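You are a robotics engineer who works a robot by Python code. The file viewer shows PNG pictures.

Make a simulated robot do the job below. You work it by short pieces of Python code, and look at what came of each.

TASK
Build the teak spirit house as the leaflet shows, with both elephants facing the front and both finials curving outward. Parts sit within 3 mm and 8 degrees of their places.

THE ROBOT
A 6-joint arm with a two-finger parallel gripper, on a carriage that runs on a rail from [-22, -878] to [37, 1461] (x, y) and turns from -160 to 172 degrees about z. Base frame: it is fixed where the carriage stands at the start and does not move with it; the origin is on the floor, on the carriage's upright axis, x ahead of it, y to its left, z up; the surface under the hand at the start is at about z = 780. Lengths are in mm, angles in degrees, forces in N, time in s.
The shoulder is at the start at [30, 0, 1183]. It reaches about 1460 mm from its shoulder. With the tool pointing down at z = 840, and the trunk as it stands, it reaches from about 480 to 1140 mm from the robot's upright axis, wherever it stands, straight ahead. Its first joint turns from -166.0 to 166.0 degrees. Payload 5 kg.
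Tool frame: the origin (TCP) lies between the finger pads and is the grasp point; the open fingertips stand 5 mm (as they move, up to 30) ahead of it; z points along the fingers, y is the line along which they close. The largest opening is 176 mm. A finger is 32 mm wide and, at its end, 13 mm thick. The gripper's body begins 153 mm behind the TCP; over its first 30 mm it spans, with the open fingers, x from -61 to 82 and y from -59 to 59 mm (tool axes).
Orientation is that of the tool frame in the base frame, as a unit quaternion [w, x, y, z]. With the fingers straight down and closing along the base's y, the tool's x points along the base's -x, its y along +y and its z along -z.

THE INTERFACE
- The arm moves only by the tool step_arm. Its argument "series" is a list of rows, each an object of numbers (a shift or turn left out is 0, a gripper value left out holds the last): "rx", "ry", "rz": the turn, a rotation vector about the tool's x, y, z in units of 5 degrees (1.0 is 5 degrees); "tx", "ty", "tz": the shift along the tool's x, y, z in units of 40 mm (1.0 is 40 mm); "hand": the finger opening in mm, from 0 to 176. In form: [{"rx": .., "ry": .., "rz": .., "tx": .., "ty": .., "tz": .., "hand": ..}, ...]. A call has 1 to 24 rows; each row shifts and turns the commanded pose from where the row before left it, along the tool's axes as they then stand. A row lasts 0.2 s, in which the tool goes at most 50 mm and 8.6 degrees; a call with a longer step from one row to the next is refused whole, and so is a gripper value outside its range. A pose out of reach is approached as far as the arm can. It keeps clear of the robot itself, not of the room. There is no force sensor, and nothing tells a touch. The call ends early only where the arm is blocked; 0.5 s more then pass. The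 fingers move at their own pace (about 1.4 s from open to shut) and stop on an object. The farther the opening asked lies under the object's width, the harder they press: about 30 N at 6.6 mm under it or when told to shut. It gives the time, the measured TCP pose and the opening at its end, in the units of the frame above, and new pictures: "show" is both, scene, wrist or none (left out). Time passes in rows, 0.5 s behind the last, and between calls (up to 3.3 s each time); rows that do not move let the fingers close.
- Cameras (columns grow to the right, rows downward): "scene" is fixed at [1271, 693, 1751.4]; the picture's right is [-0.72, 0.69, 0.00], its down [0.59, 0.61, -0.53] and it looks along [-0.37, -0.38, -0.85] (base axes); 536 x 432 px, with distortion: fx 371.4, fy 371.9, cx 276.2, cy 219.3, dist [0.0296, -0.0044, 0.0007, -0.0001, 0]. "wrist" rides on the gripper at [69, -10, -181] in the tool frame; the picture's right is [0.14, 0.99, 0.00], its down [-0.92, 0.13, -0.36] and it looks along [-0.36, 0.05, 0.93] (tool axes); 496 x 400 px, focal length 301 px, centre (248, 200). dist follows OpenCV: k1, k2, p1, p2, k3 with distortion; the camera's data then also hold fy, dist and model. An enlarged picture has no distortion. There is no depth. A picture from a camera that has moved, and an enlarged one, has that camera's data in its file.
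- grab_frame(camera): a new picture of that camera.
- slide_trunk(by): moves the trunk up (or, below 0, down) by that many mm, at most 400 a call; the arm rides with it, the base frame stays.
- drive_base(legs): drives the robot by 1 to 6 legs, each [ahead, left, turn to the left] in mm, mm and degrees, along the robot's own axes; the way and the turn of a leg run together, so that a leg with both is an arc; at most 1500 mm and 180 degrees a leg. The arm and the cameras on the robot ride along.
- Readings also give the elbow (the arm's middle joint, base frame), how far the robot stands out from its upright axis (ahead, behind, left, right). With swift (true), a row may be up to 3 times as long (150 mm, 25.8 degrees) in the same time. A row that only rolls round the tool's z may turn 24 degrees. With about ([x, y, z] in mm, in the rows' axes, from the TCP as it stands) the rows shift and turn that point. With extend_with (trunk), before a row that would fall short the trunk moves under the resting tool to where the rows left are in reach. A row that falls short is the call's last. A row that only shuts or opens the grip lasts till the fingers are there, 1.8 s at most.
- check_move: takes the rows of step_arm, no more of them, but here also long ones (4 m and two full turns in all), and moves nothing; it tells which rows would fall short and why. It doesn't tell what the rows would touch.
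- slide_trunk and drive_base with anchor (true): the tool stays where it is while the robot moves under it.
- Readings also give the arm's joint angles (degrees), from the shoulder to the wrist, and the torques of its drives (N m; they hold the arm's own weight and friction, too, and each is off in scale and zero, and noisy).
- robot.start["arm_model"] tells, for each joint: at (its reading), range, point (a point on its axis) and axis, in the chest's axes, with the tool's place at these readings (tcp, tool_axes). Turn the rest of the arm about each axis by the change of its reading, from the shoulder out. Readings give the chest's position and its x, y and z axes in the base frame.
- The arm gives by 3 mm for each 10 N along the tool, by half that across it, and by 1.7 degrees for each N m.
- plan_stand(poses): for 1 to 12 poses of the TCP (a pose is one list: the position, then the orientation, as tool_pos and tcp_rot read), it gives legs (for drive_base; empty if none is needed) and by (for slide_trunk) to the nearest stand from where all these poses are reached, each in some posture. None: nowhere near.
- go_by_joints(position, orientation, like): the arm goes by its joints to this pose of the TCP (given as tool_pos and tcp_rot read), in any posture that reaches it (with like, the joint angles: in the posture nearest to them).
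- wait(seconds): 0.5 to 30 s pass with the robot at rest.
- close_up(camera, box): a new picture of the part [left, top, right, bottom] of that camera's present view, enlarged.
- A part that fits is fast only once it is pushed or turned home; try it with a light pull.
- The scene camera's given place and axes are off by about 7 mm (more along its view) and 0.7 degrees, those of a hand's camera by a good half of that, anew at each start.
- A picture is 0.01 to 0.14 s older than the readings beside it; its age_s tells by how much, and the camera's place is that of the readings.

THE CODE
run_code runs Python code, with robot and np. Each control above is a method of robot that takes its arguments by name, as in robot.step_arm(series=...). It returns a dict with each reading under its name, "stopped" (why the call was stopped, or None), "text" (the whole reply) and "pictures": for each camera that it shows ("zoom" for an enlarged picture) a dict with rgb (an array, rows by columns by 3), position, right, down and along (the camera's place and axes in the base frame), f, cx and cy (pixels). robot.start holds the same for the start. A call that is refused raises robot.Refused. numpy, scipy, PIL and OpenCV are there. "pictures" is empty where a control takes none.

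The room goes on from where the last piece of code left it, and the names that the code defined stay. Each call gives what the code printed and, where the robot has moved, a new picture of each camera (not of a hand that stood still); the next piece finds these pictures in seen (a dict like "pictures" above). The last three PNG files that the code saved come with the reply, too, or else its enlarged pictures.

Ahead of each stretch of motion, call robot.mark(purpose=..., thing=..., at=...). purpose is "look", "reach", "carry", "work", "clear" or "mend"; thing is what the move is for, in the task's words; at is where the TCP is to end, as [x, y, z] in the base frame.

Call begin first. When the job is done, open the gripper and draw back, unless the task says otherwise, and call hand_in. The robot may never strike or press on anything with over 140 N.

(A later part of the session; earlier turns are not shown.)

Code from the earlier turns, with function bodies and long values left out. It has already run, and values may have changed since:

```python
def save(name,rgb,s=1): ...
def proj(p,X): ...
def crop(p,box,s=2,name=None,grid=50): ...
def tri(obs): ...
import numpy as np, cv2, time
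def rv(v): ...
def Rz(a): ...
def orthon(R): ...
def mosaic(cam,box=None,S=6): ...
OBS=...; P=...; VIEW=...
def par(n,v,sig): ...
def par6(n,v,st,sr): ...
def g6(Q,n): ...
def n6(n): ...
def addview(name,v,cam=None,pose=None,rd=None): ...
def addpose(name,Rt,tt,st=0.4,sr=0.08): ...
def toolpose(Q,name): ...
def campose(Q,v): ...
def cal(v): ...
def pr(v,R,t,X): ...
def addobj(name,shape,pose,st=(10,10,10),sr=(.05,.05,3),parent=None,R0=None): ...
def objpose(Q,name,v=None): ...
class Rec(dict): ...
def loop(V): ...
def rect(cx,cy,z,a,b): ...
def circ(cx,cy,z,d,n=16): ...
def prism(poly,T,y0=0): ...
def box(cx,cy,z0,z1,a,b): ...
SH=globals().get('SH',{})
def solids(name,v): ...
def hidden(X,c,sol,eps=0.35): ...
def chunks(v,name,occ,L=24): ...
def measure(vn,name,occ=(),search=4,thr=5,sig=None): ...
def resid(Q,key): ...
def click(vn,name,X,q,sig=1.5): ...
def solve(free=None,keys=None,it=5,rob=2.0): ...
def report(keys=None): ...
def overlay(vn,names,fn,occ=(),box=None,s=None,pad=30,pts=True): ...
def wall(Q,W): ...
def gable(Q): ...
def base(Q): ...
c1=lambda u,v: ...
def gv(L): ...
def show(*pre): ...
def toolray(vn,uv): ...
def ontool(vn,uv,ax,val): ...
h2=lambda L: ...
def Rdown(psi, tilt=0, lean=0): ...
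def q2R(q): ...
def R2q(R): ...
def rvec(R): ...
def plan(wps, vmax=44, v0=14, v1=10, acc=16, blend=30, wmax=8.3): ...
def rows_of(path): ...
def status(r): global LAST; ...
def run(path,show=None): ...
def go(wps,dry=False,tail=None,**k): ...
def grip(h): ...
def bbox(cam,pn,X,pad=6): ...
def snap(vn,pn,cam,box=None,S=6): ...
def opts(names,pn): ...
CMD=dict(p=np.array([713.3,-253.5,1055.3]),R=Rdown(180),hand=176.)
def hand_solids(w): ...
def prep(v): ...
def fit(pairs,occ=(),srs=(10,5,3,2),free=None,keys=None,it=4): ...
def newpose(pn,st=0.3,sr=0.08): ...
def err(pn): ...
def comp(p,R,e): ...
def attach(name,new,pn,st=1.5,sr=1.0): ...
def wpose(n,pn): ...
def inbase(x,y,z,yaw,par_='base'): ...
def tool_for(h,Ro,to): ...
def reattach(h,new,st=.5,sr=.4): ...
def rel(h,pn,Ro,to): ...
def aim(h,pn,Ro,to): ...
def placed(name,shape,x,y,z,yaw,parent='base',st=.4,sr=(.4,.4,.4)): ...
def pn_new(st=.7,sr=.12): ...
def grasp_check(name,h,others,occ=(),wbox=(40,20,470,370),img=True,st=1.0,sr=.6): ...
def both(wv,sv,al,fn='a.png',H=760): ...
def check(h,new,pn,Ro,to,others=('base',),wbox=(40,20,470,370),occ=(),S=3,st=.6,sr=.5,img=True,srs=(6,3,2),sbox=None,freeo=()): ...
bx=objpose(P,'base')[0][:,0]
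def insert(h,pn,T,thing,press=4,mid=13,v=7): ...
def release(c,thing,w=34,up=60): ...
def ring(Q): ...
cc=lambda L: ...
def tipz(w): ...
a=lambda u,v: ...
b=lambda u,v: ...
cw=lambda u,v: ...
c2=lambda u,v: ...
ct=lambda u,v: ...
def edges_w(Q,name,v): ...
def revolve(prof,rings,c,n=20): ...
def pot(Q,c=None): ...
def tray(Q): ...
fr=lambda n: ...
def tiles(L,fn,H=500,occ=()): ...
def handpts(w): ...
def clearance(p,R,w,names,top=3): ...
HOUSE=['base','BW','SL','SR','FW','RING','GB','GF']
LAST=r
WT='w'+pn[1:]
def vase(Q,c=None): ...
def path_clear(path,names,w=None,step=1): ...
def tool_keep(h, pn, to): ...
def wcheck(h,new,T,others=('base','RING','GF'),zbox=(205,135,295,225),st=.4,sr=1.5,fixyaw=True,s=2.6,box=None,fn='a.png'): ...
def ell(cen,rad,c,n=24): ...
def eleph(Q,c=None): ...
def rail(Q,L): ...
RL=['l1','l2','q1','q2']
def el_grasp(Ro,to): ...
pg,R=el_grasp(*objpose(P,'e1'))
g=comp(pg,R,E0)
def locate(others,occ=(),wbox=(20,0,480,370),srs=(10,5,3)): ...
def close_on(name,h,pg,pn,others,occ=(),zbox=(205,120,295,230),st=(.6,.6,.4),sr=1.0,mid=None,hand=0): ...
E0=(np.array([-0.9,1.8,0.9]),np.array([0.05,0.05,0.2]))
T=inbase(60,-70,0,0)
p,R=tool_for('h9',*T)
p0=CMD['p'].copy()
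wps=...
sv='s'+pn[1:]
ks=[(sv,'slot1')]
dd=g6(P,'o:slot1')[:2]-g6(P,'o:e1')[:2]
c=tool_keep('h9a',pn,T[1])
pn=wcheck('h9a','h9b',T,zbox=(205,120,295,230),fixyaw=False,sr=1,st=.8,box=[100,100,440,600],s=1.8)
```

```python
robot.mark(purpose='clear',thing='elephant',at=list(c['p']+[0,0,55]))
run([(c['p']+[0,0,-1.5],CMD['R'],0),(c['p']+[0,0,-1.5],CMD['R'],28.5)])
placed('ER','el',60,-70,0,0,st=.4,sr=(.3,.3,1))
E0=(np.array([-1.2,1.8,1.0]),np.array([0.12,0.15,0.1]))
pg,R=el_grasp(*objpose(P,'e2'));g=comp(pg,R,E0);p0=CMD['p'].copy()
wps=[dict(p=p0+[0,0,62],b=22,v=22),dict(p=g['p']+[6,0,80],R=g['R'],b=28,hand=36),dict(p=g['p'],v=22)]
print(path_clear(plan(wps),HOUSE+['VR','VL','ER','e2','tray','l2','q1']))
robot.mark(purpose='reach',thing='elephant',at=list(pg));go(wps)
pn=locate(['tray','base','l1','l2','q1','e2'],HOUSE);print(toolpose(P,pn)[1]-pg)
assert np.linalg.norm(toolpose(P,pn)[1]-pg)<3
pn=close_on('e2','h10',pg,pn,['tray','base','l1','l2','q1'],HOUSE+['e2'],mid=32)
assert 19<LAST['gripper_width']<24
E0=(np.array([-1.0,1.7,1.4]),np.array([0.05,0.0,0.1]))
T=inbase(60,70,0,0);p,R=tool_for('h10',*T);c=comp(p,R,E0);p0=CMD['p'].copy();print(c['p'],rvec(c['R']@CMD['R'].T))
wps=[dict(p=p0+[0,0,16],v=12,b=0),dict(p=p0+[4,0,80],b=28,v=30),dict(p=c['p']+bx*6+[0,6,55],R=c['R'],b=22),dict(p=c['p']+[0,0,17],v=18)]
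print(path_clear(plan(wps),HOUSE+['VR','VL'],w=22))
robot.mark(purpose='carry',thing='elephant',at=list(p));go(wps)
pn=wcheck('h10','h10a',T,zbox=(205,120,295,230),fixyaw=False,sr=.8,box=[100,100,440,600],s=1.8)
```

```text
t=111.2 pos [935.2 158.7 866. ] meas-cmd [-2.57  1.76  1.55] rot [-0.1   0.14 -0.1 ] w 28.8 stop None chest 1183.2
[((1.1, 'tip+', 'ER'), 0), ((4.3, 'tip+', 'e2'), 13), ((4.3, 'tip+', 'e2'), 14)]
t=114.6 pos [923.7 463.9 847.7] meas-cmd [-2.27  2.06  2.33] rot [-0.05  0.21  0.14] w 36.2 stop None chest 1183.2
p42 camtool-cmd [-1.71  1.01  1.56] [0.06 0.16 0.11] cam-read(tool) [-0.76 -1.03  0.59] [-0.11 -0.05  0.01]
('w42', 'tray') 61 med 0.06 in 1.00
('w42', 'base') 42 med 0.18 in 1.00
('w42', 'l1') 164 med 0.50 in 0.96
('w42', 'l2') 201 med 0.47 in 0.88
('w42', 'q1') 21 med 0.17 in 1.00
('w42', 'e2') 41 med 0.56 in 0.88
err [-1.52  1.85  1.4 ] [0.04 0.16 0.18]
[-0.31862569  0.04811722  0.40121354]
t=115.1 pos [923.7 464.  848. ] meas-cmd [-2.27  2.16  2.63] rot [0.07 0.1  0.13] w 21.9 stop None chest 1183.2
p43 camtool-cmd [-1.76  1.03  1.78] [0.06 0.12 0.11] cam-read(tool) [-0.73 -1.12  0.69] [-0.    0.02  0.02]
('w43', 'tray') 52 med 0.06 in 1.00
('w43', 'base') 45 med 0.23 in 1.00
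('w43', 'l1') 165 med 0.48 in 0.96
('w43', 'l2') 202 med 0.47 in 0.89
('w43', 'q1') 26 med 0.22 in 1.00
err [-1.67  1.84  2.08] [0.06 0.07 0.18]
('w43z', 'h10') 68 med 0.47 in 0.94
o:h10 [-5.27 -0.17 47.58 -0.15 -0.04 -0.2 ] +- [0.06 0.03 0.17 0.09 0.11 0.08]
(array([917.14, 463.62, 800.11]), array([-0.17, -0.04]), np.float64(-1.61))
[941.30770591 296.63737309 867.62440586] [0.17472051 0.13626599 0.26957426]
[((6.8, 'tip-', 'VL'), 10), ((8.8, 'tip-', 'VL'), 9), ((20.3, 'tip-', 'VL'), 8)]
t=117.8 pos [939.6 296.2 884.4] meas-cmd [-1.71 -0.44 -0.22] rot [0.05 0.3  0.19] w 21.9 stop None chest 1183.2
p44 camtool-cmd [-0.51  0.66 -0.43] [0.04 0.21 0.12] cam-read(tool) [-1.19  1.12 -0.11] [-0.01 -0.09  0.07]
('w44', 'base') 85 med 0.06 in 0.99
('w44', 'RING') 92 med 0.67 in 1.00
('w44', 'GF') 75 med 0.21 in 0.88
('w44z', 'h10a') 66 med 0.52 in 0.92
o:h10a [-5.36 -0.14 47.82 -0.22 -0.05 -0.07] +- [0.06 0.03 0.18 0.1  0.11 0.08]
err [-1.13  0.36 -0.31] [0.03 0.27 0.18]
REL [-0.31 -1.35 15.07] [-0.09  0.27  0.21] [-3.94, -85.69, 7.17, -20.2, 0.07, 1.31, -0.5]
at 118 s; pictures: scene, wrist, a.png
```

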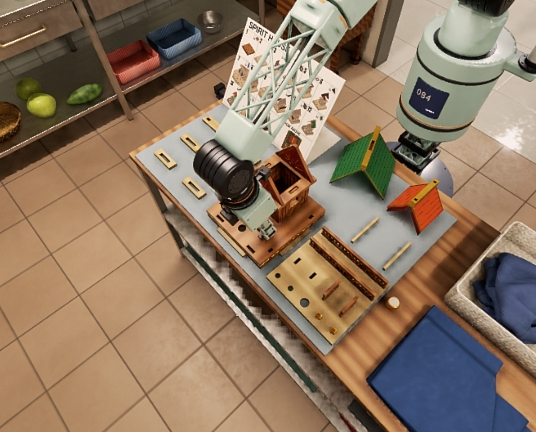

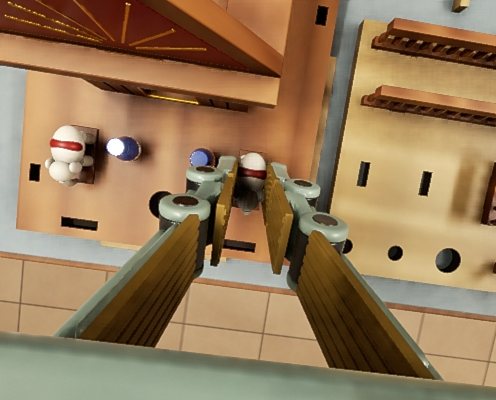

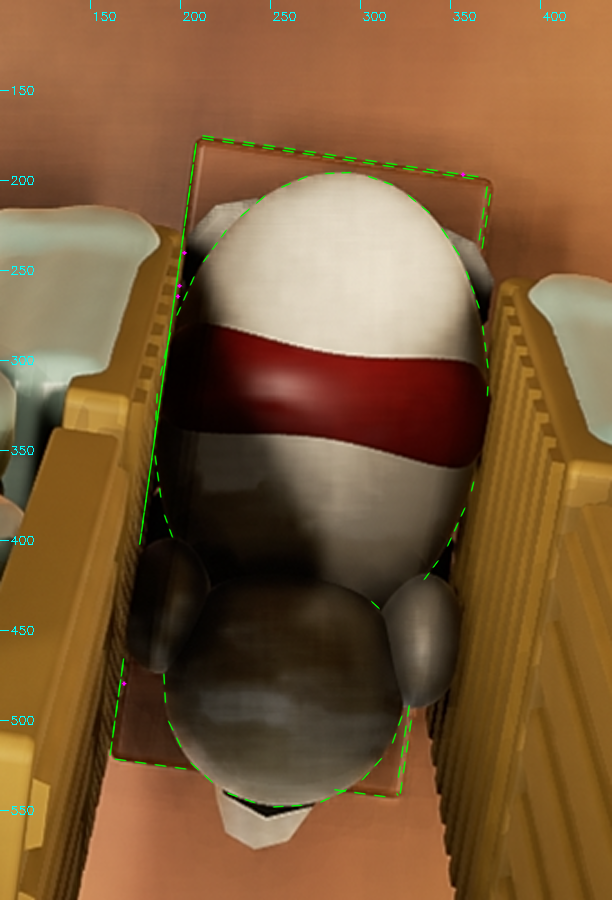

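```python
c=tool_keep('h10a',pn,T[1]-[0,0.2,0]);robot.mark(purpose='work',thing='elephant',at=list(c['p']))
go([dict(p=c['p']+[0,0,13],v=3,b=1),dict(p=c['p']+[0,0,-3.5],v=5)],v1=6)
pn=wcheck('h10a','h10b',T,zbox=(205,120,295,230),fixyaw=False,sr=1,st=.8,box=[100,100,440,600],s=1.8)
# refine the pot with all views
ks=[('s0','pot'),('w19','pot'),('w20','pot'),('w30','pot'),(WT,'pot')];fit(ks,srs=(3,2),free=lambda n:n.startswith(('k.','o:pot')),keys=ks);show('k.','o:pot');report([k for k in ks if k in OBS])
tiles([('w30','pot'),('w19','pot'),(WT,'pot')],'b.png')
```

```text
t=118.9 pos [940.5 297.8 869.3] meas-cmd [-1.14  0.02  3.24] rot [-0.06  0.19  0.2 ] w 21.9 stop None chest 1183.3
p45 camtool-cmd [-1.8  -0.48  3.02] [-0.16  0.16  0.12] cam-read(tool) [ 0.56 -0.52  0.38] [ 0.08 -0.03  0.11]
('w45', 'base') 73 med 0.08 in 0.95
('w45', 'RING') 90 med 0.56 in 0.99
('w45', 'GF') 73 med 0.30 in 0.85
('w45z', 'h10b') 63 med 0.44 in 0.87
o:h10b [-5.45  0.02 47.74  0.15 -0.32 -0.05] +- [0.06 0.04 0.19 0.11 0.1  0.09]
err [-0.93  0.72  3.24] [-0.09  0.22  0.17]
REL [0.35 0.22 0.1 ] [ 0.16 -0.05  0.22] [-4.16, -79.98, 7.52, -19.98, 0.63, 0.02, -0.67]
k.rp=11.68 k.zp=11.57 k.rb=16.03 k.z1=16.97 k.rt=14.49 k.H=33.67 k.ri=12.89
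o:pot [824.93 662.43 780.03   0.     0.     0.  ] +- [0.04 0.04 0.14 0.05 0.05 0.  ]
('s0', 'pot') 59 med 0.17 in 1.00
('w19', 'pot') 56 med 0.25 in 0.95
('w20', 'pot') 22 med 0.73 in 1.00
('w30', 'pot') 50 med 0.14 in 0.96
('w29', 'pot') 23 med 0.37 in 0.91
at 119 s; pictures: scene, wrist, a.png, b.png
```

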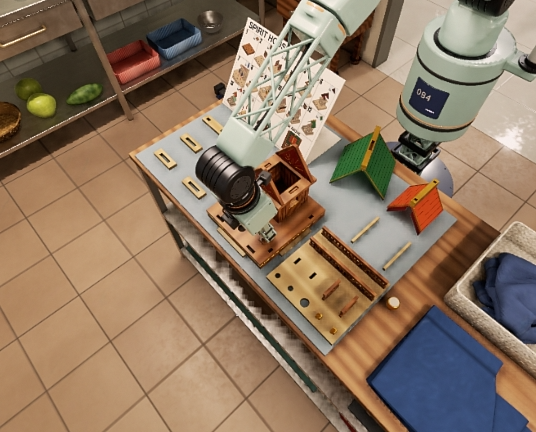

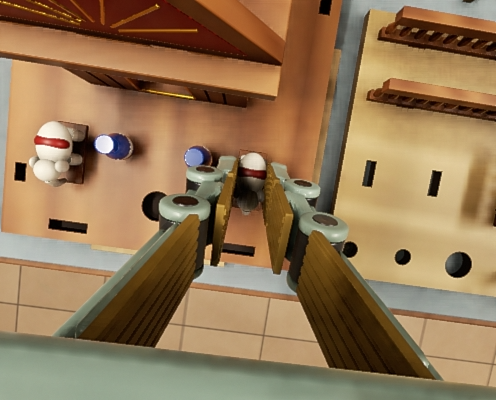

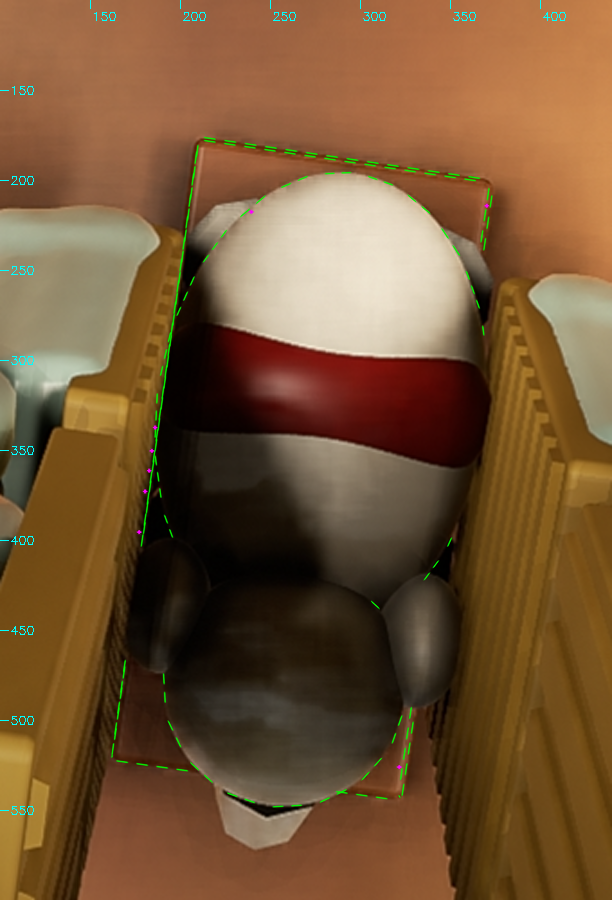

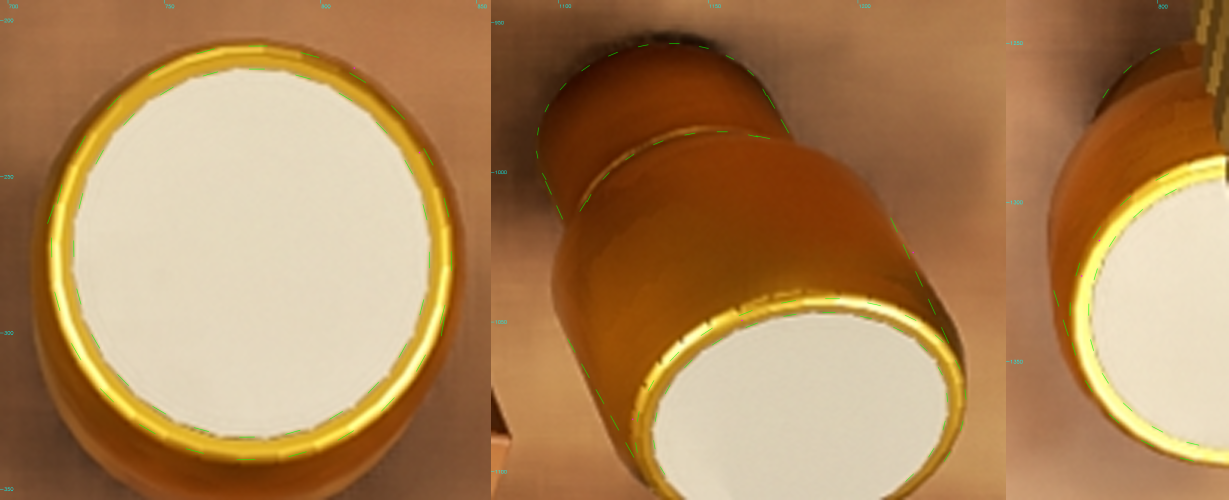

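```python
robot.mark(purpose='clear',thing='elephant',at=list(c['p']+[0,0,55]))
run([(c['p']+[0,0,-1],CMD['R'],0),(c['p']+[0,0,-1],CMD['R'],28.5)])
placed('EL','el',60,70,0,0,st=.4,sr=(.3,.3,1));HOUSE+=['VR','VL','ER','EL']
E0=(np.array([-1.0,1.5,1.0]),np.array([0.1,0.1,0.0]))
R=Rdown(268.6);pg=objpose(P,'pot')[1]+[0,0,17+30];g=comp(pg,R,E0);p0=CMD['p'].copy()
print(clearance(inbase(92,0,-12+47,0)[1],R,41,HOUSE,4))
wps=[dict(p=p0+[0,0,62],b=20,v=22),dict(p=g['p']+[0,0,90],R=g['R'],b=30,hand=48),dict(p=g['p'],v=22)]
print(path_clear(plan(wps),HOUSE+['tray','pot']+RL))
robot.mark(purpose='reach',thing='incense pot',at=list(pg));go(wps)
pn=locate(['tray','l1','l2','q2','pot']);print(toolpose(P,pn)[1]-pg)
assert np.linalg.norm(toolpose(P,pn)[1]-pg)<3
pn=close_on('pot','h11',pg,pn,['tray','l1','l2','q2'],['pot'],mid=42);par('o:h11.5',P['o:h11.5'],0)
overlay('w'+pn[1:]+'z',['h11'],'a.png');
```

```text
t=119.6 pos [940.6 297.9 869.3] meas-cmd [-1.04  0.12  0.74] rot [-0.17  0.3   0.22] w 28.9 stop None chest 1183.2
[(3.5, 'tip+', 'VL'), (3.5, 'tip+', 'VR'), (5.0, 'tip+', 'base'), (5.0, 'tip-', 'base')]
[((2.0, 'tip+', 'EL'), 0), ((3.6, 'tip+', 'pot'), 19), ((7.6, 'tip+', 'pot'), 18)]
t=124.1 pos [825.  662.3 827. ] meas-cmd [-0.93  1.37  0.97] rot [0.26 0.26 0.1 ] w 48.3 stop None chest 1183.2
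p46 camtool-cmd [-1.52  0.98  2.37] [0.32 0.34 0.  ] cam-read(tool) [ 0.4   0.58 -1.4 ] [-0.09 -0.05  0.1 ]
('w46', 'tray') 31 med 0.43 in 1.00
('w46', 'l1') 125 med 0.62 in 0.80
('w46', 'l2') 119 med 0.66 in 0.98
('w46', 'q2') 88 med 0.72 in 0.93
('w46', 'pot') 53 med 0.68 in 0.91
err [-0.63  0.82  1.29] [0.35 0.42 0.02]
[ 0.36927911 -0.67693499  0.29436371]
t=125.2 pos [823.3 662.6 827.6] meas-cmd [-2.27  0.99  1.57] rot [0.1  0.1  0.19] w 31.8 stop None chest 1183.2
p47 camtool-cmd [-2.47  2.19  2.  ] [0.22 0.01 0.08] cam-read(tool) [-1.19  0.23 -0.44] [ 0.09 -0.12  0.1 ]
('w47', 'tray') 31 med 0.34 in 0.97
('w47', 'l1') 127 med 1.15 in 0.67
('w47', 'l2') 115 med 0.53 in 0.98
('w47', 'q2') 85 med 0.71 in 0.79
err [-1.34  0.81  1.5 ] [0.14 0.21 0.08]
('w47z', 'h11') 40 med 0.64 in 0.82
o:h11 [ 0.05 -1.01 47.96 -0.32 -1.03 -0.02] +- [0.09 0.15 0.2  0.12 0.27 1.  ]
(array([825.14, 662.38, 779.56]), array([-0.31, -1.03]), np.float64(-0.02))
at 125 s; pictures: scene, wrist, a.png
```

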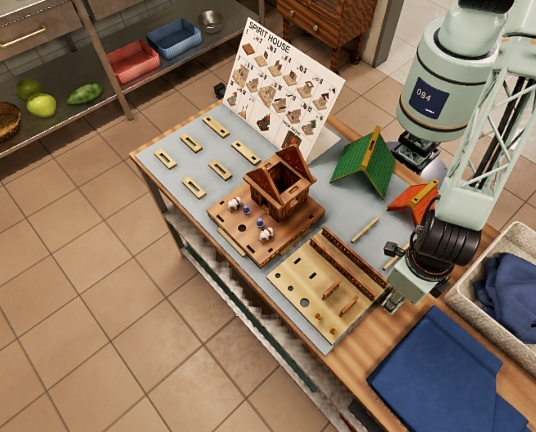

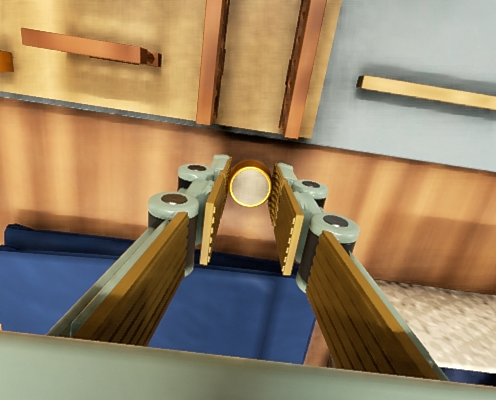

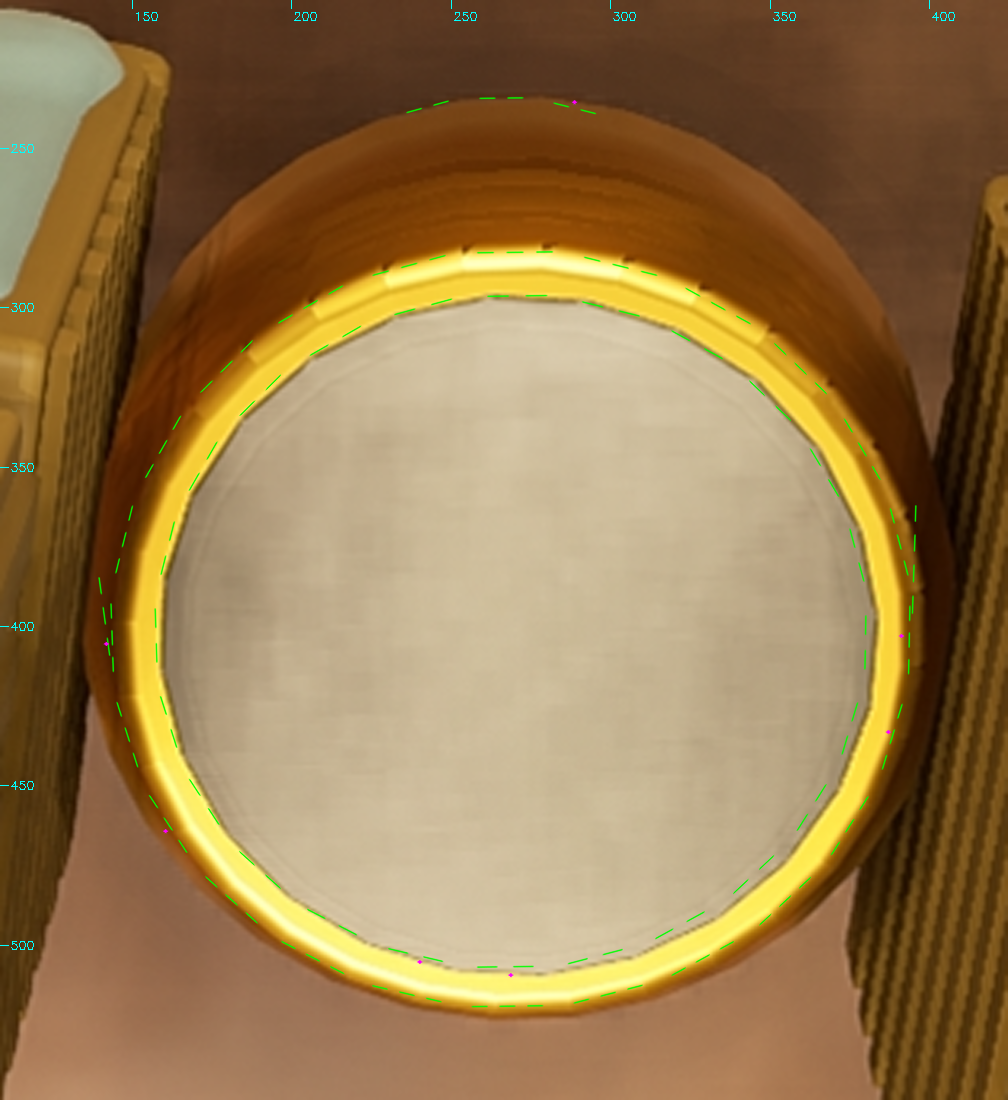

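```python
par('k.rb',16,.1);par('k.z2',31,1.5);par('k.z1',17,2);par('k.rp',12,0);par('k.zp',12,0)
def pot(Q,c=None):
    q=lambda n:Q['k.'+n]
    return revolve([(q('rp'),1.5),(q('rp'),q('zp')),(q('rb'),q('z1')),(q('rb'),q('z2')),(14.3,q('H'))],[(q('ri'),q('H')+.01),(q('rb'),q('z1')),(q('rb'),q('z2'))],c,24)
SH['pot']=pot
for k in list(OBS):
    if k[1] in('pot','h11'): OBS.pop(k)
attach('pot','h11',pn,(1.5,1.5,.4),.3);par('o:h11.5',0,0)
ks=[('s0','pot'),('w19','pot'),('w30','pot'),(WT,'pot'),('w46','pot'),('w47z','h11')];fit(ks,srs=(12,8,4,2),free=lambda n:n.startswith(('k.','o:pot','o:h11')),keys=ks);show('k.','o:pot','o:h11');report([k for k in ks if k in OBS]);print(wpose('h11',pn))
tiles([('w47z','h11'),('w19','pot')],'a.png',H=600)
```

```text
k.rp=12.00 k.zp=12.00 k.rb=14.68 k.z1=13.75 k.rt=14.49 k.H=34.64 k.ri=12.91 k.z2=33.30
o:pot [825.06 662.35 779.74  -0.02  -0.02   0.  ] +- [0.04 0.04 0.18 0.05 0.05 0.  ]
o:h11 [ 0.88 -0.56 46.95 -0.72 -0.55  0.  ] +- [0.12 0.1  0.27 0.18 0.18 1.  ]
('s0', 'pot') 61 med 0.44 in 0.98
('w19', 'pot') 38 med 0.92 in 0.68
('w30', 'pot') 52 med 0.43 in 0.90
('w29', 'pot') 20 med 0.72 in 0.95
('w46', 'pot') 55 med 0.44 in 0.85
('w47z', 'h11') 46 med 0.37 in 0.87
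(array([824.67, 661.56, 780.58]), array([-0.71, -0.54]), np.float64(0.0))
at 125 s; pictures: a.png
```

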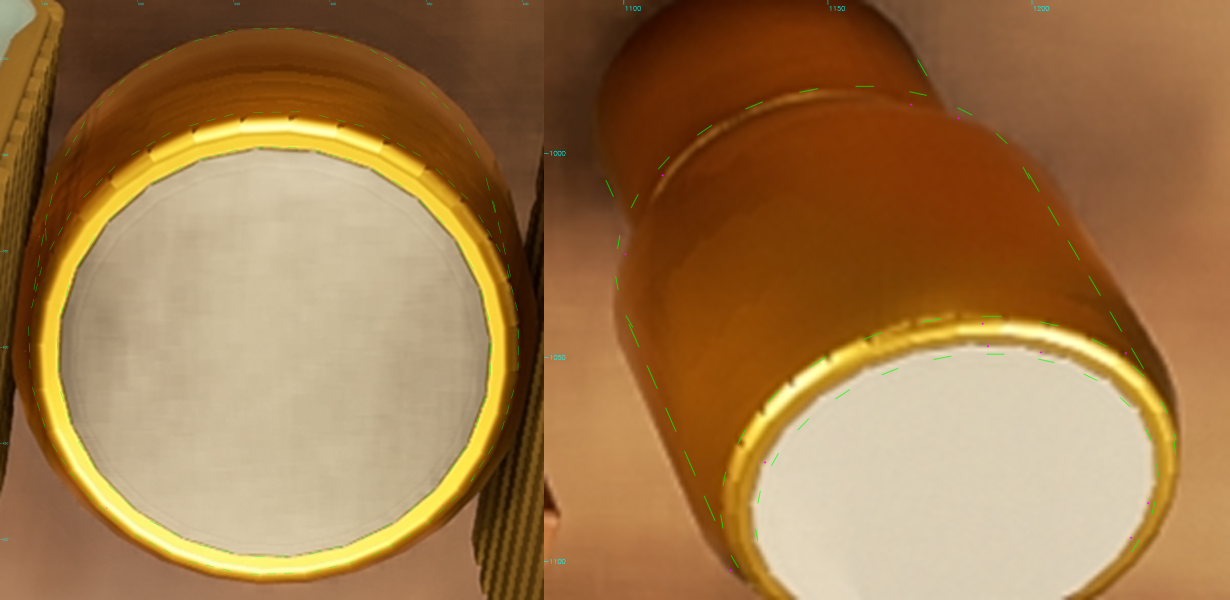

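```python
par('k.rb',16,0);par('k.z2',30,0);par('k.z1',17,0);par('k.H',34,.3);par('k.ri',12.9,.3)
def pot(Q,c=None):
    q=lambda n:Q['k.'+n]
    return revolve([(q('rp'),1.5),(q('rp'),q('zp')),(q('rb'),q('z1')),(q('rb'),q('z2')),(14.3,q('H'))],[(q('ri'),q('H')+.01)],None,24)
SH['pot']=pot
for k in list(OBS):
    if k[1] in('pot','h11'): OBS.pop(k)
ks=[('s0','pot'),('w19','pot'),('w30','pot'),(WT,'pot'),('w46','pot')];fit(ks,srs=(5,3,2),free=lambda n:n.startswith(('k.','o:pot')),keys=ks);show('k.','o:pot');report(ks)
attach('pot','h11',pn,(1.5,1.5,.3),.1);par('o:h11.5',0,0)
ks=[('w47z','h11')];fit(ks,srs=(12,8,4,2),free=lambda n:n.startswith('o:h11'),keys=ks);show('o:h11');report(ks);print(wpose('h11',pn))
E0=(np.array([-1.0,1.2,1.0]),np.array([0.1,0.15,0.1]))
T=inbase(92,0,-11.7,1.4);p,R=tool_for('h11',*T);c=comp(p,R,E0);p0=CMD['p'].copy();print(c['p'],rvec(c['R']@CMD['R'].T))
wps=[dict(p=p0+[0,0,108],b=40,v=30),dict(p=c['p']+bx*8+[0,0,78],R=c['R'],b=24),dict(p=c['p']+[0,0,17],v=18)]
pa=plan(wps);print(path_clear(pa,HOUSE+RL,w=32));print(np.array([x[0]-[0,0,47] for x in pa]).round())
robot.mark(purpose='carry',thing='incense pot',at=list(p));go(wps)
pn=wcheck('h11','h11a',T,others=('base',),zbox=(205,120,295,230),sr=.15,box=[100,100,440,600],s=1.8)
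sv='s'+pn[1:];prep(snap(sv,pn,'scene',bbox('scene',pn,opts(['h11a'],pn),30)));save('b.png',VIEW[sv]['rgb'],2)
```

```text
k.rp=12.00 k.zp=12.00 k.rb=16.00 k.z1=17.00 k.rt=14.49 k.H=34.01 k.ri=12.92 k.z2=30.00
o:pot [824.96 662.44 779.81   0.    -0.     0.  ] +- [0.05 0.05 0.17 0.05 0.05 0.  ]
('s0', 'pot') 24 med 0.10 in 1.00
('w19', 'pot') 17 med 0.30 in 1.00
('w30', 'pot') 24 med 0.12 in 1.00
('w29', 'pot') 10 med 0.21 in 1.00
('w46', 'pot') 24 med 0.45 in 1.00
o:h11 [ 0.13 -0.16 47.17  0.04  0.    0.  ] +- [0.1  0.06 0.2  0.1  0.1  1.  ]
('w47z', 'h11') 24 med 0.23 in 1.00
(array([824.29, 662.32, 780.36]), array([ 0.04, -0.  ]), np.float64(0.0))
[964.30440738 226.55324639 856.1622549 ] [-0.00162435  0.0838808  -0.0372559 ]
[((7.3, 'distal+', 'VR'), 18), ((11.7, 'tip+', 'VR'), 17), ((13.1, 'tip+', 'VR'), 16)]
[[826. 662. 793.]
 [826. 662. 821.]
 [826. 662. 850.]
 [829. 652. 877.]
 [840. 620. 887.]
 [853. 579. 887.]
 [867. 539. 887.]
 [881. 498. 887.]
 [894. 457. 887.]
 [908. 417. 887.]
 [922. 376. 887.]
 [936. 335. 887.]
 [949. 295. 887.]
 [961. 260. 887.]
 [969. 236. 884.]
 [970. 227. 869.]
 [968. 226. 852.]
 [965. 227. 835.]
 [964. 227. 826.]]
t=129.5 pos [962.8 228.4 874.1] meas-cmd [-1.5   1.85  0.94] rot [0.02 0.1  0.14] w 31.8 stop None chest 1183.2
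p48 camtool-cmd [-0.45  2.35  0.85] [0.26 0.18 0.12] cam-read(tool) [-0.52 -1.05  0.08] [-0.09 -0.23  0.02]
('w48', 'base') 78 med 0.11 in 1.00
('w48z', 'h11a') 24 med 0.41 in 1.00
o:h11a [ 0.06 -0.15 47.22 -0.05  0.01  0.  ] +- [0.12 0.09 0.22 0.14 0.14 0.  ]
err [-0.16  1.63  0.73] [0.1  0.16 0.2 ]
REL [ 0.8   0.51 16.68] [-0.09  0.01  0.1 ] [-3.93, -81.65, 6.92, -20.14, 0.15, 0.46, -0.51]
at 129 s; pictures: scene, wrist, a.png, b.png
```

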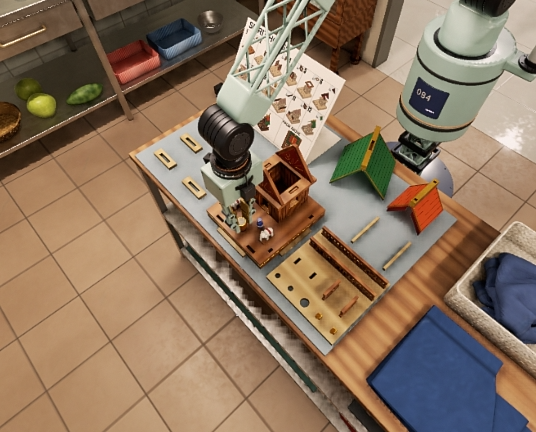

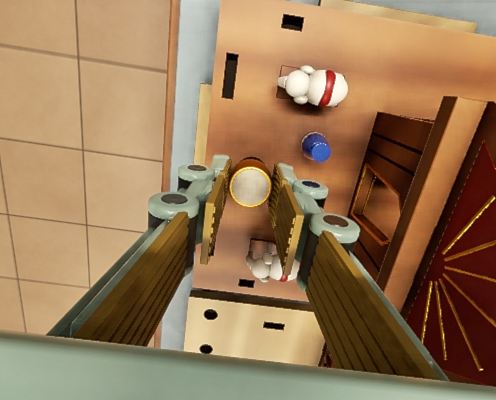

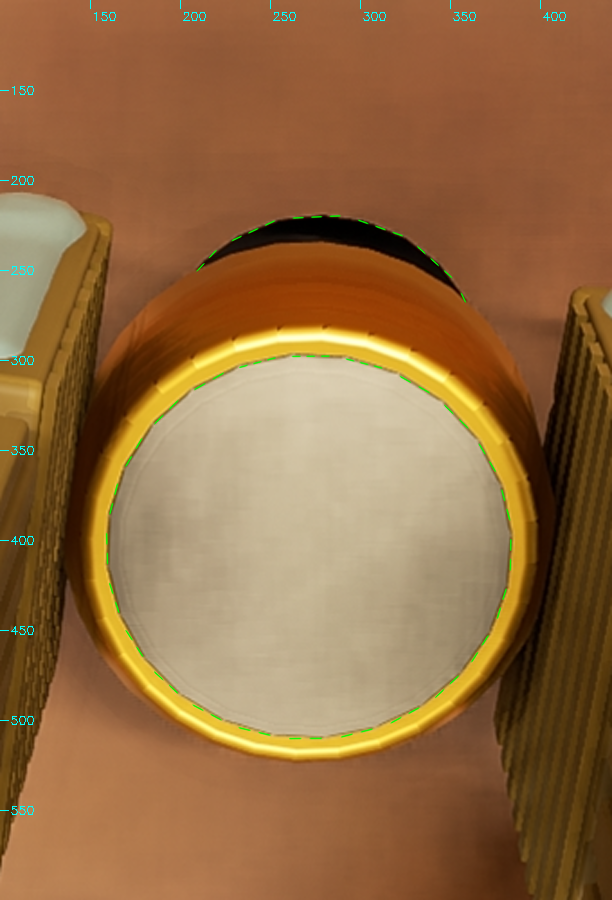

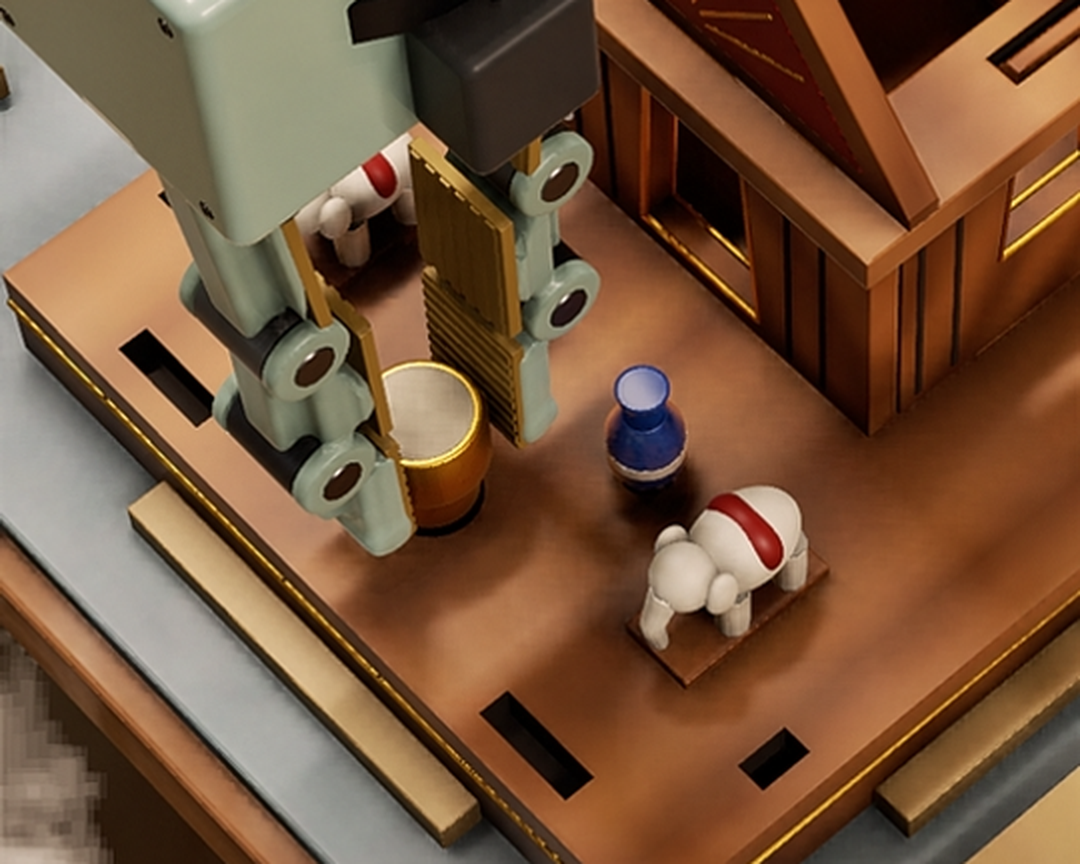

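```python
c=tool_keep('h11a',pn,T[1]);robot.mark(purpose='work',thing='incense pot',at=list(c['p']))
go([dict(p=c['p']+[0,0,13.5],v=4,b=1),dict(p=c['p']+[0,0,-2.8],v=5)],v1=6)
pn=wcheck('h11a','h11b',T,others=('base',),zbox=(205,120,295,230),sr=.3,st=.8,box=[100,100,440,600],s=1.2)
# plan the long railings
HOUSE2=HOUSE
for sy in(-1,1):
  for gx in(0,30,42,50):
    Ro,to=inbase(gx,108*sy,0,0)
    for tz in(22,):
        p=to+[0,0,tz+28.3];print(sy,gx,clearance(p,Ro@Rdown(180),8,HOUSE,2),clearance(p,Ro@Rdown(180),18,HOUSE,3))
```

```text
t=130.6 pos [963.6 227.4 858.7] meas-cmd [0.12 1.34 5.02] rot [0.1  0.02 0.14] w 31.8 stop None chest 1183.3
p49 camtool-cmd [-0.64  1.69  4.69] [0.15 0.1  0.1 ] cam-read(tool) [-0.34  0.76  0.33] [-0.09 -0.05  0.04]
('w49', 'base') 71 med 0.16 in 0.94
('w49z', 'h11b') 24 med 0.28 in 1.00
o:h11b [ 0.22 -0.14 47.15 -0.29  0.03  0.  ] +- [0.21 0.16 0.28 0.26 0.27 0.  ]
err [-0.3   1.11  4.69] [0.08 0.15 0.18]
REL [-0.12 -0.7   1.23] [-0.35  0.02  0.08] [-5.16, -72.16, 6.78, -17.28, 0.33, 0.72, -0.54]
-1 0 [(3.8, 'mid+', 'GF'), (3.9, 'mid+', 'RING')] [(-1.2, 'mid+', 'GF'), (-1.1, 'mid+', 'RING'), (3.4, 'k2+', 'GF')]
-1 30 [(3.9, 'mid+', 'RING'), (7.2, 'mid+', 'GF')] [(-1.1, 'mid+', 'RING'), (3.4, 'k2+', 'GF'), (6.0, 'tip+', 'ER')]
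-1 42 [(6.7, 'mid+', 'RING'), (7.3, 'k1+', 'RING')] [(5.2, 'tip+', 'ER'), (6.3, 'k1+', 'RING'), (6.7, 'mid+', 'RING')]
-1 50 [(9.3, 'tip+', 'ER'), (9.7, 'k2+', 'RING')] [(4.6, 'tip+', 'ER'), (7.9, 'distal+', 'ER'), (9.7, 'k2+', 'RING')]
1 0 [(4.3, 'mid-', 'RING'), (4.5, 'mid-', 'GF')] [(-0.7, 'mid-', 'RING'), (-0.5, 'mid-', 'GF'), (3.9, 'k2-', 'GF')]
1 30 [(4.3, 'mid-', 'RING'), (7.4, 'mid-', 'GF')] [(-0.7, 'mid-', 'RING'), (3.9, 'k2-', 'GF'), (6.0, 'tip-', 'EL')]
1 42 [(6.7, 'mid-', 'RING'), (7.7, 'k1-', 'RING')] [(5.2, 'tip-', 'EL'), (6.2, 'k1-', 'RING'), (6.7, 'mid-', 'RING')]
1 50 [(9.3, 'tip-', 'EL'), (9.7, 'k2-', 'RING')] [(4.6, 'tip-', 'EL'), (7.9, 'distal-', 'EL'), (9.7, 'k2-', 'RING')]
at 131 s; pictures: scene, wrist, a.png
```

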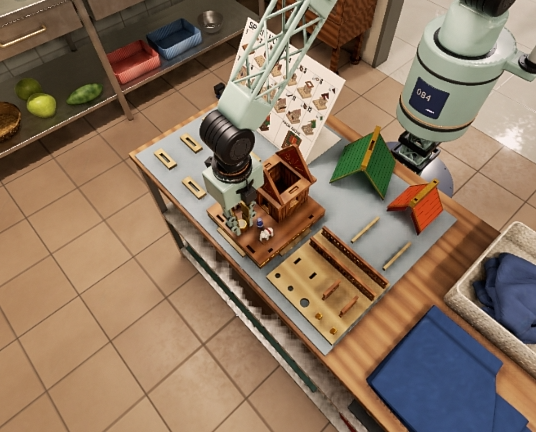

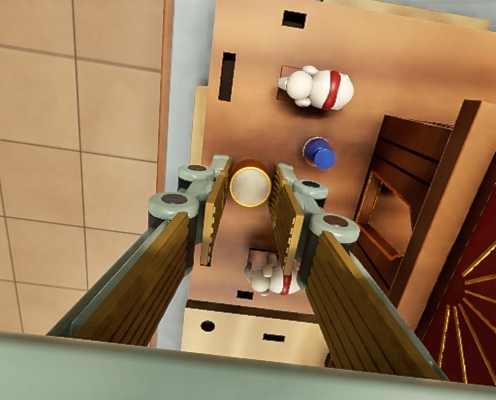

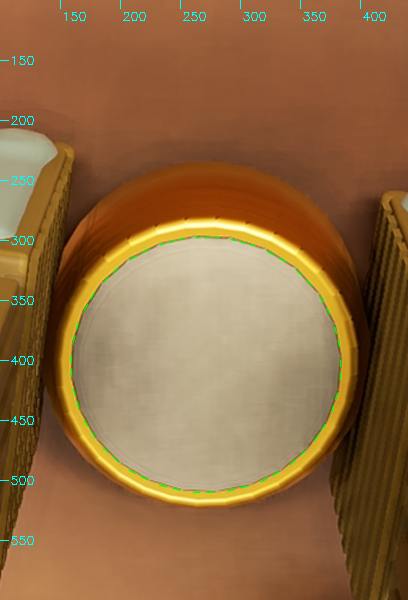

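```python
robot.mark(purpose='clear',thing='incense pot',at=list(c['p']+[0,0,55]))
run([(c['p']+[0,0,-.5],CMD['R'],0),(c['p']+[0,0,-.5],CMD['R'],39)])
placed('POT','pot',92,0,-11.3,0,st=(.3,.3,1.5),sr=(.5,.5,0));HOUSE+=['POT']
def rail_grasp(n,off):
    Ro,to=objpose(P,n);return to+Ro@np.array([off,0,23.5+28.3]),Ro@Rdown(180)
pg,R=rail_grasp('l2',52);g=comp(pg,R,E0);p0=CMD['p'].copy();print(pg)
wps=[dict(p=p0+[0,0,66],b=20,v=22),dict(p=[935,440,p0[2]+66],b=60,hand=26),dict(p=g['p']+[0,0,62],R=g['R'],b=22),dict(p=g['p'],v=22)]
print(path_clear(plan(wps),HOUSE+['tray']+RL))
robot.mark(purpose='reach',thing='long railing',at=list(pg));go(wps)
pn=locate(['tray','l1','l2','q1','q2'],['base']);print(toolpose(P,pn)[1]-pg)
sv='s'+pn[1:];prep(snap(sv,pn,'scene',bbox('scene',pn,opts(['POT','ER','EL','VR'],pn),8)));VIEW[sv]['extra']=[]
SM=['POT','ER','EL','VR','VL'];ks=[(sv,o) for o in SM];fit(ks,HOUSE,srs=(4,2),free=lambda n:n.startswith(tuple('o:'+o+'.' for o in SM)),keys=ks+[('s34','VR')]);show(*['o:'+o for o in SM]);overlay(sv,SM,'a.png',occ=HOUSE);
```

```text
t=131.5 pos [962.6 228.8 856.1] meas-cmd [-0.88  2.74  0.12] rot [0.02 0.1  0.14] w 38.6 stop None chest 1183.2
[854.47641474 557.42798679 851.63302921]
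[((2.8, 'tip+', 'POT'), 0), ((6.0, 'distal-', 'q1'), 15), ((7.8, 'tip-', 'q1'), 14)]
t=135.2 pos [852.2 556.1 851.2] meas-cmd [-3.28 -0.13  0.57] rot [0.19 0.21 0.39] w 25.4 stop None chest 1183.2
p50 camtool-cmd [-2.44  0.74  1.11] [0.06 0.26 0.25] cam-read(tool) [-0.88 -0.82 -0.54] [-0.05  0.12  0.14]
('w50', 'tray') 68 med 0.36 in 0.82
('w50', 'l1') 102 med 0.16 in 1.00
('w50', 'l2') 181 med 0.57 in 0.88
('w50', 'q1') 67 med 0.46 in 0.87
('w50', 'q2') 8 med 0.29 in 1.00
err [-2.6   0.43  0.49] [0.14 0.19 0.27]
[-1.59973788 -0.7685861  -0.50530726]
o:POT [ 92.02  -0.05 -10.71   0.05  -0.01   0.  ] +- [0.24 0.27 0.64 0.43 0.39 0.  ]
o:ER [ 59.65 -69.88   0.04  -0.    -0.04   0.21] +- [0.15 0.21 0.34 0.26 0.26 0.43]
o:EL [60.14 70.02 -0.08 -0.01 -0.04  0.44] +- [0.15 0.18 0.35 0.26 0.25 0.43]
o:VR [ 49.87 -29.91 -11.64   0.13  -0.47   0.  ] +- [0.23 0.26 0.66 0.46 0.39 0.  ]
o:VL [ 49.95  29.99 -11.37   0.3   -0.59   0.  ] +- [0.25 0.26 0.77 0.53 0.47 0.  ]
at 135 s; pictures: scene, wrist, a.png
```

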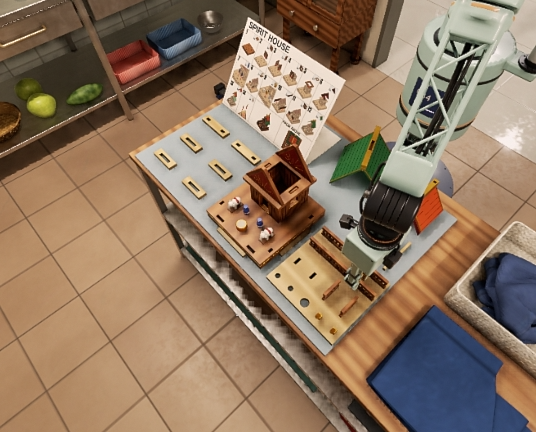

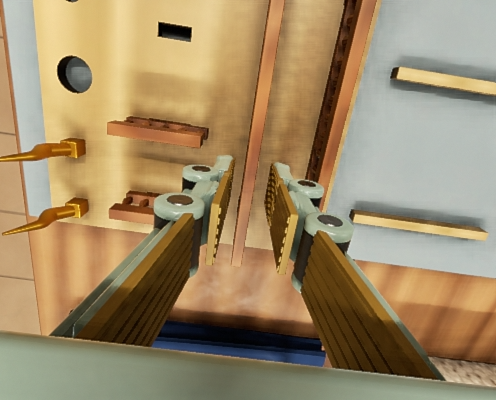

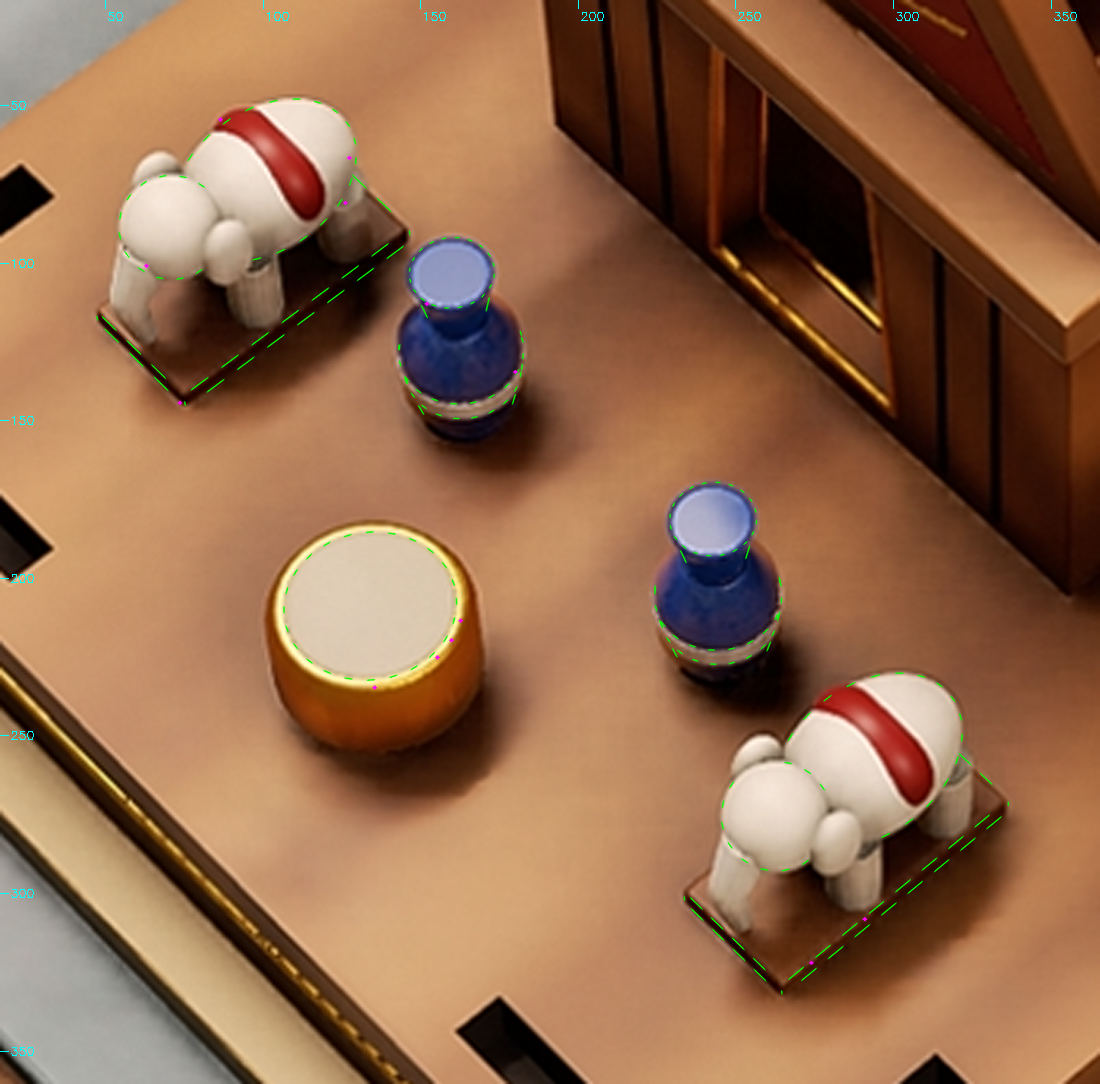

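```python
WF='w'+pn[1:]+'f';prep(snap(WF,pn,'wrist',[0,125,100,250],6))
par('x.d',11.5,3)
SH['floor']=lambda Q:(np.concatenate([circ(92,0,-Q['x.d'],24.45),circ(50,30,-Q['x.d'],14.45,12),circ(50,-30,-Q['x.d'],14.45,12)]),[])
addobj('floor','floor',np.zeros(6),0,0,parent='base')
I=[]
for d_ in(11,12):
    P['x.d']=d_;u=proj(cal('w17'),inbase(92,0,0,0)[1]).astype(int);I.append(overlay('w17',['floor'],None,box=[u[0]-50,u[1]-50,u[0]+50,u[1]+50],s=6))
save('b.png',np.clip(np.concatenate(I,1).astype(float)*2.2,0,255))
pn=close_on('l2','h12',pg,pn,['tray','l1','q1'],['base','l2','q2'],mid=20,zbox=(215,0,300,280),st=(1,1,.5),sr=.6)
save('a.png',VIEW[WF]['rgb'],1.3)
```

```text
t=136.0 pos [853.7 558.4 852. ] meas-cmd [-3.38  1.4   1.37] rot [0.19 0.21 0.39] w 7.9 stop None chest 1183.2
p51 camtool-cmd [-3.81  1.12  2.11] [0.15 0.21 0.35] cam-read(tool) [ 0.29  0.43 -0.74] [-0.01  0.04  0.04]
('w51', 'tray') 51 med 0.12 in 1.00
('w51', 'l1') 107 med 0.16 in 1.00
('w51', 'q1') 67 med 0.43 in 0.91
err [-3.1   1.23  1.2 ] [0.09 0.21 0.32]
('w51z', 'h12') 233 med 0.53 in 0.96
o:h12 [52.87 -0.21 52.15 -0.02  0.28  0.12] +- [0.44 0.05 0.46 0.08 0.54 0.04]
(array([853.14, 505.34, 799.71]), array([-0.16,  0.29]), np.float64(88.69))
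at 136 s; pictures: scene, wrist, b.png, a.png
```

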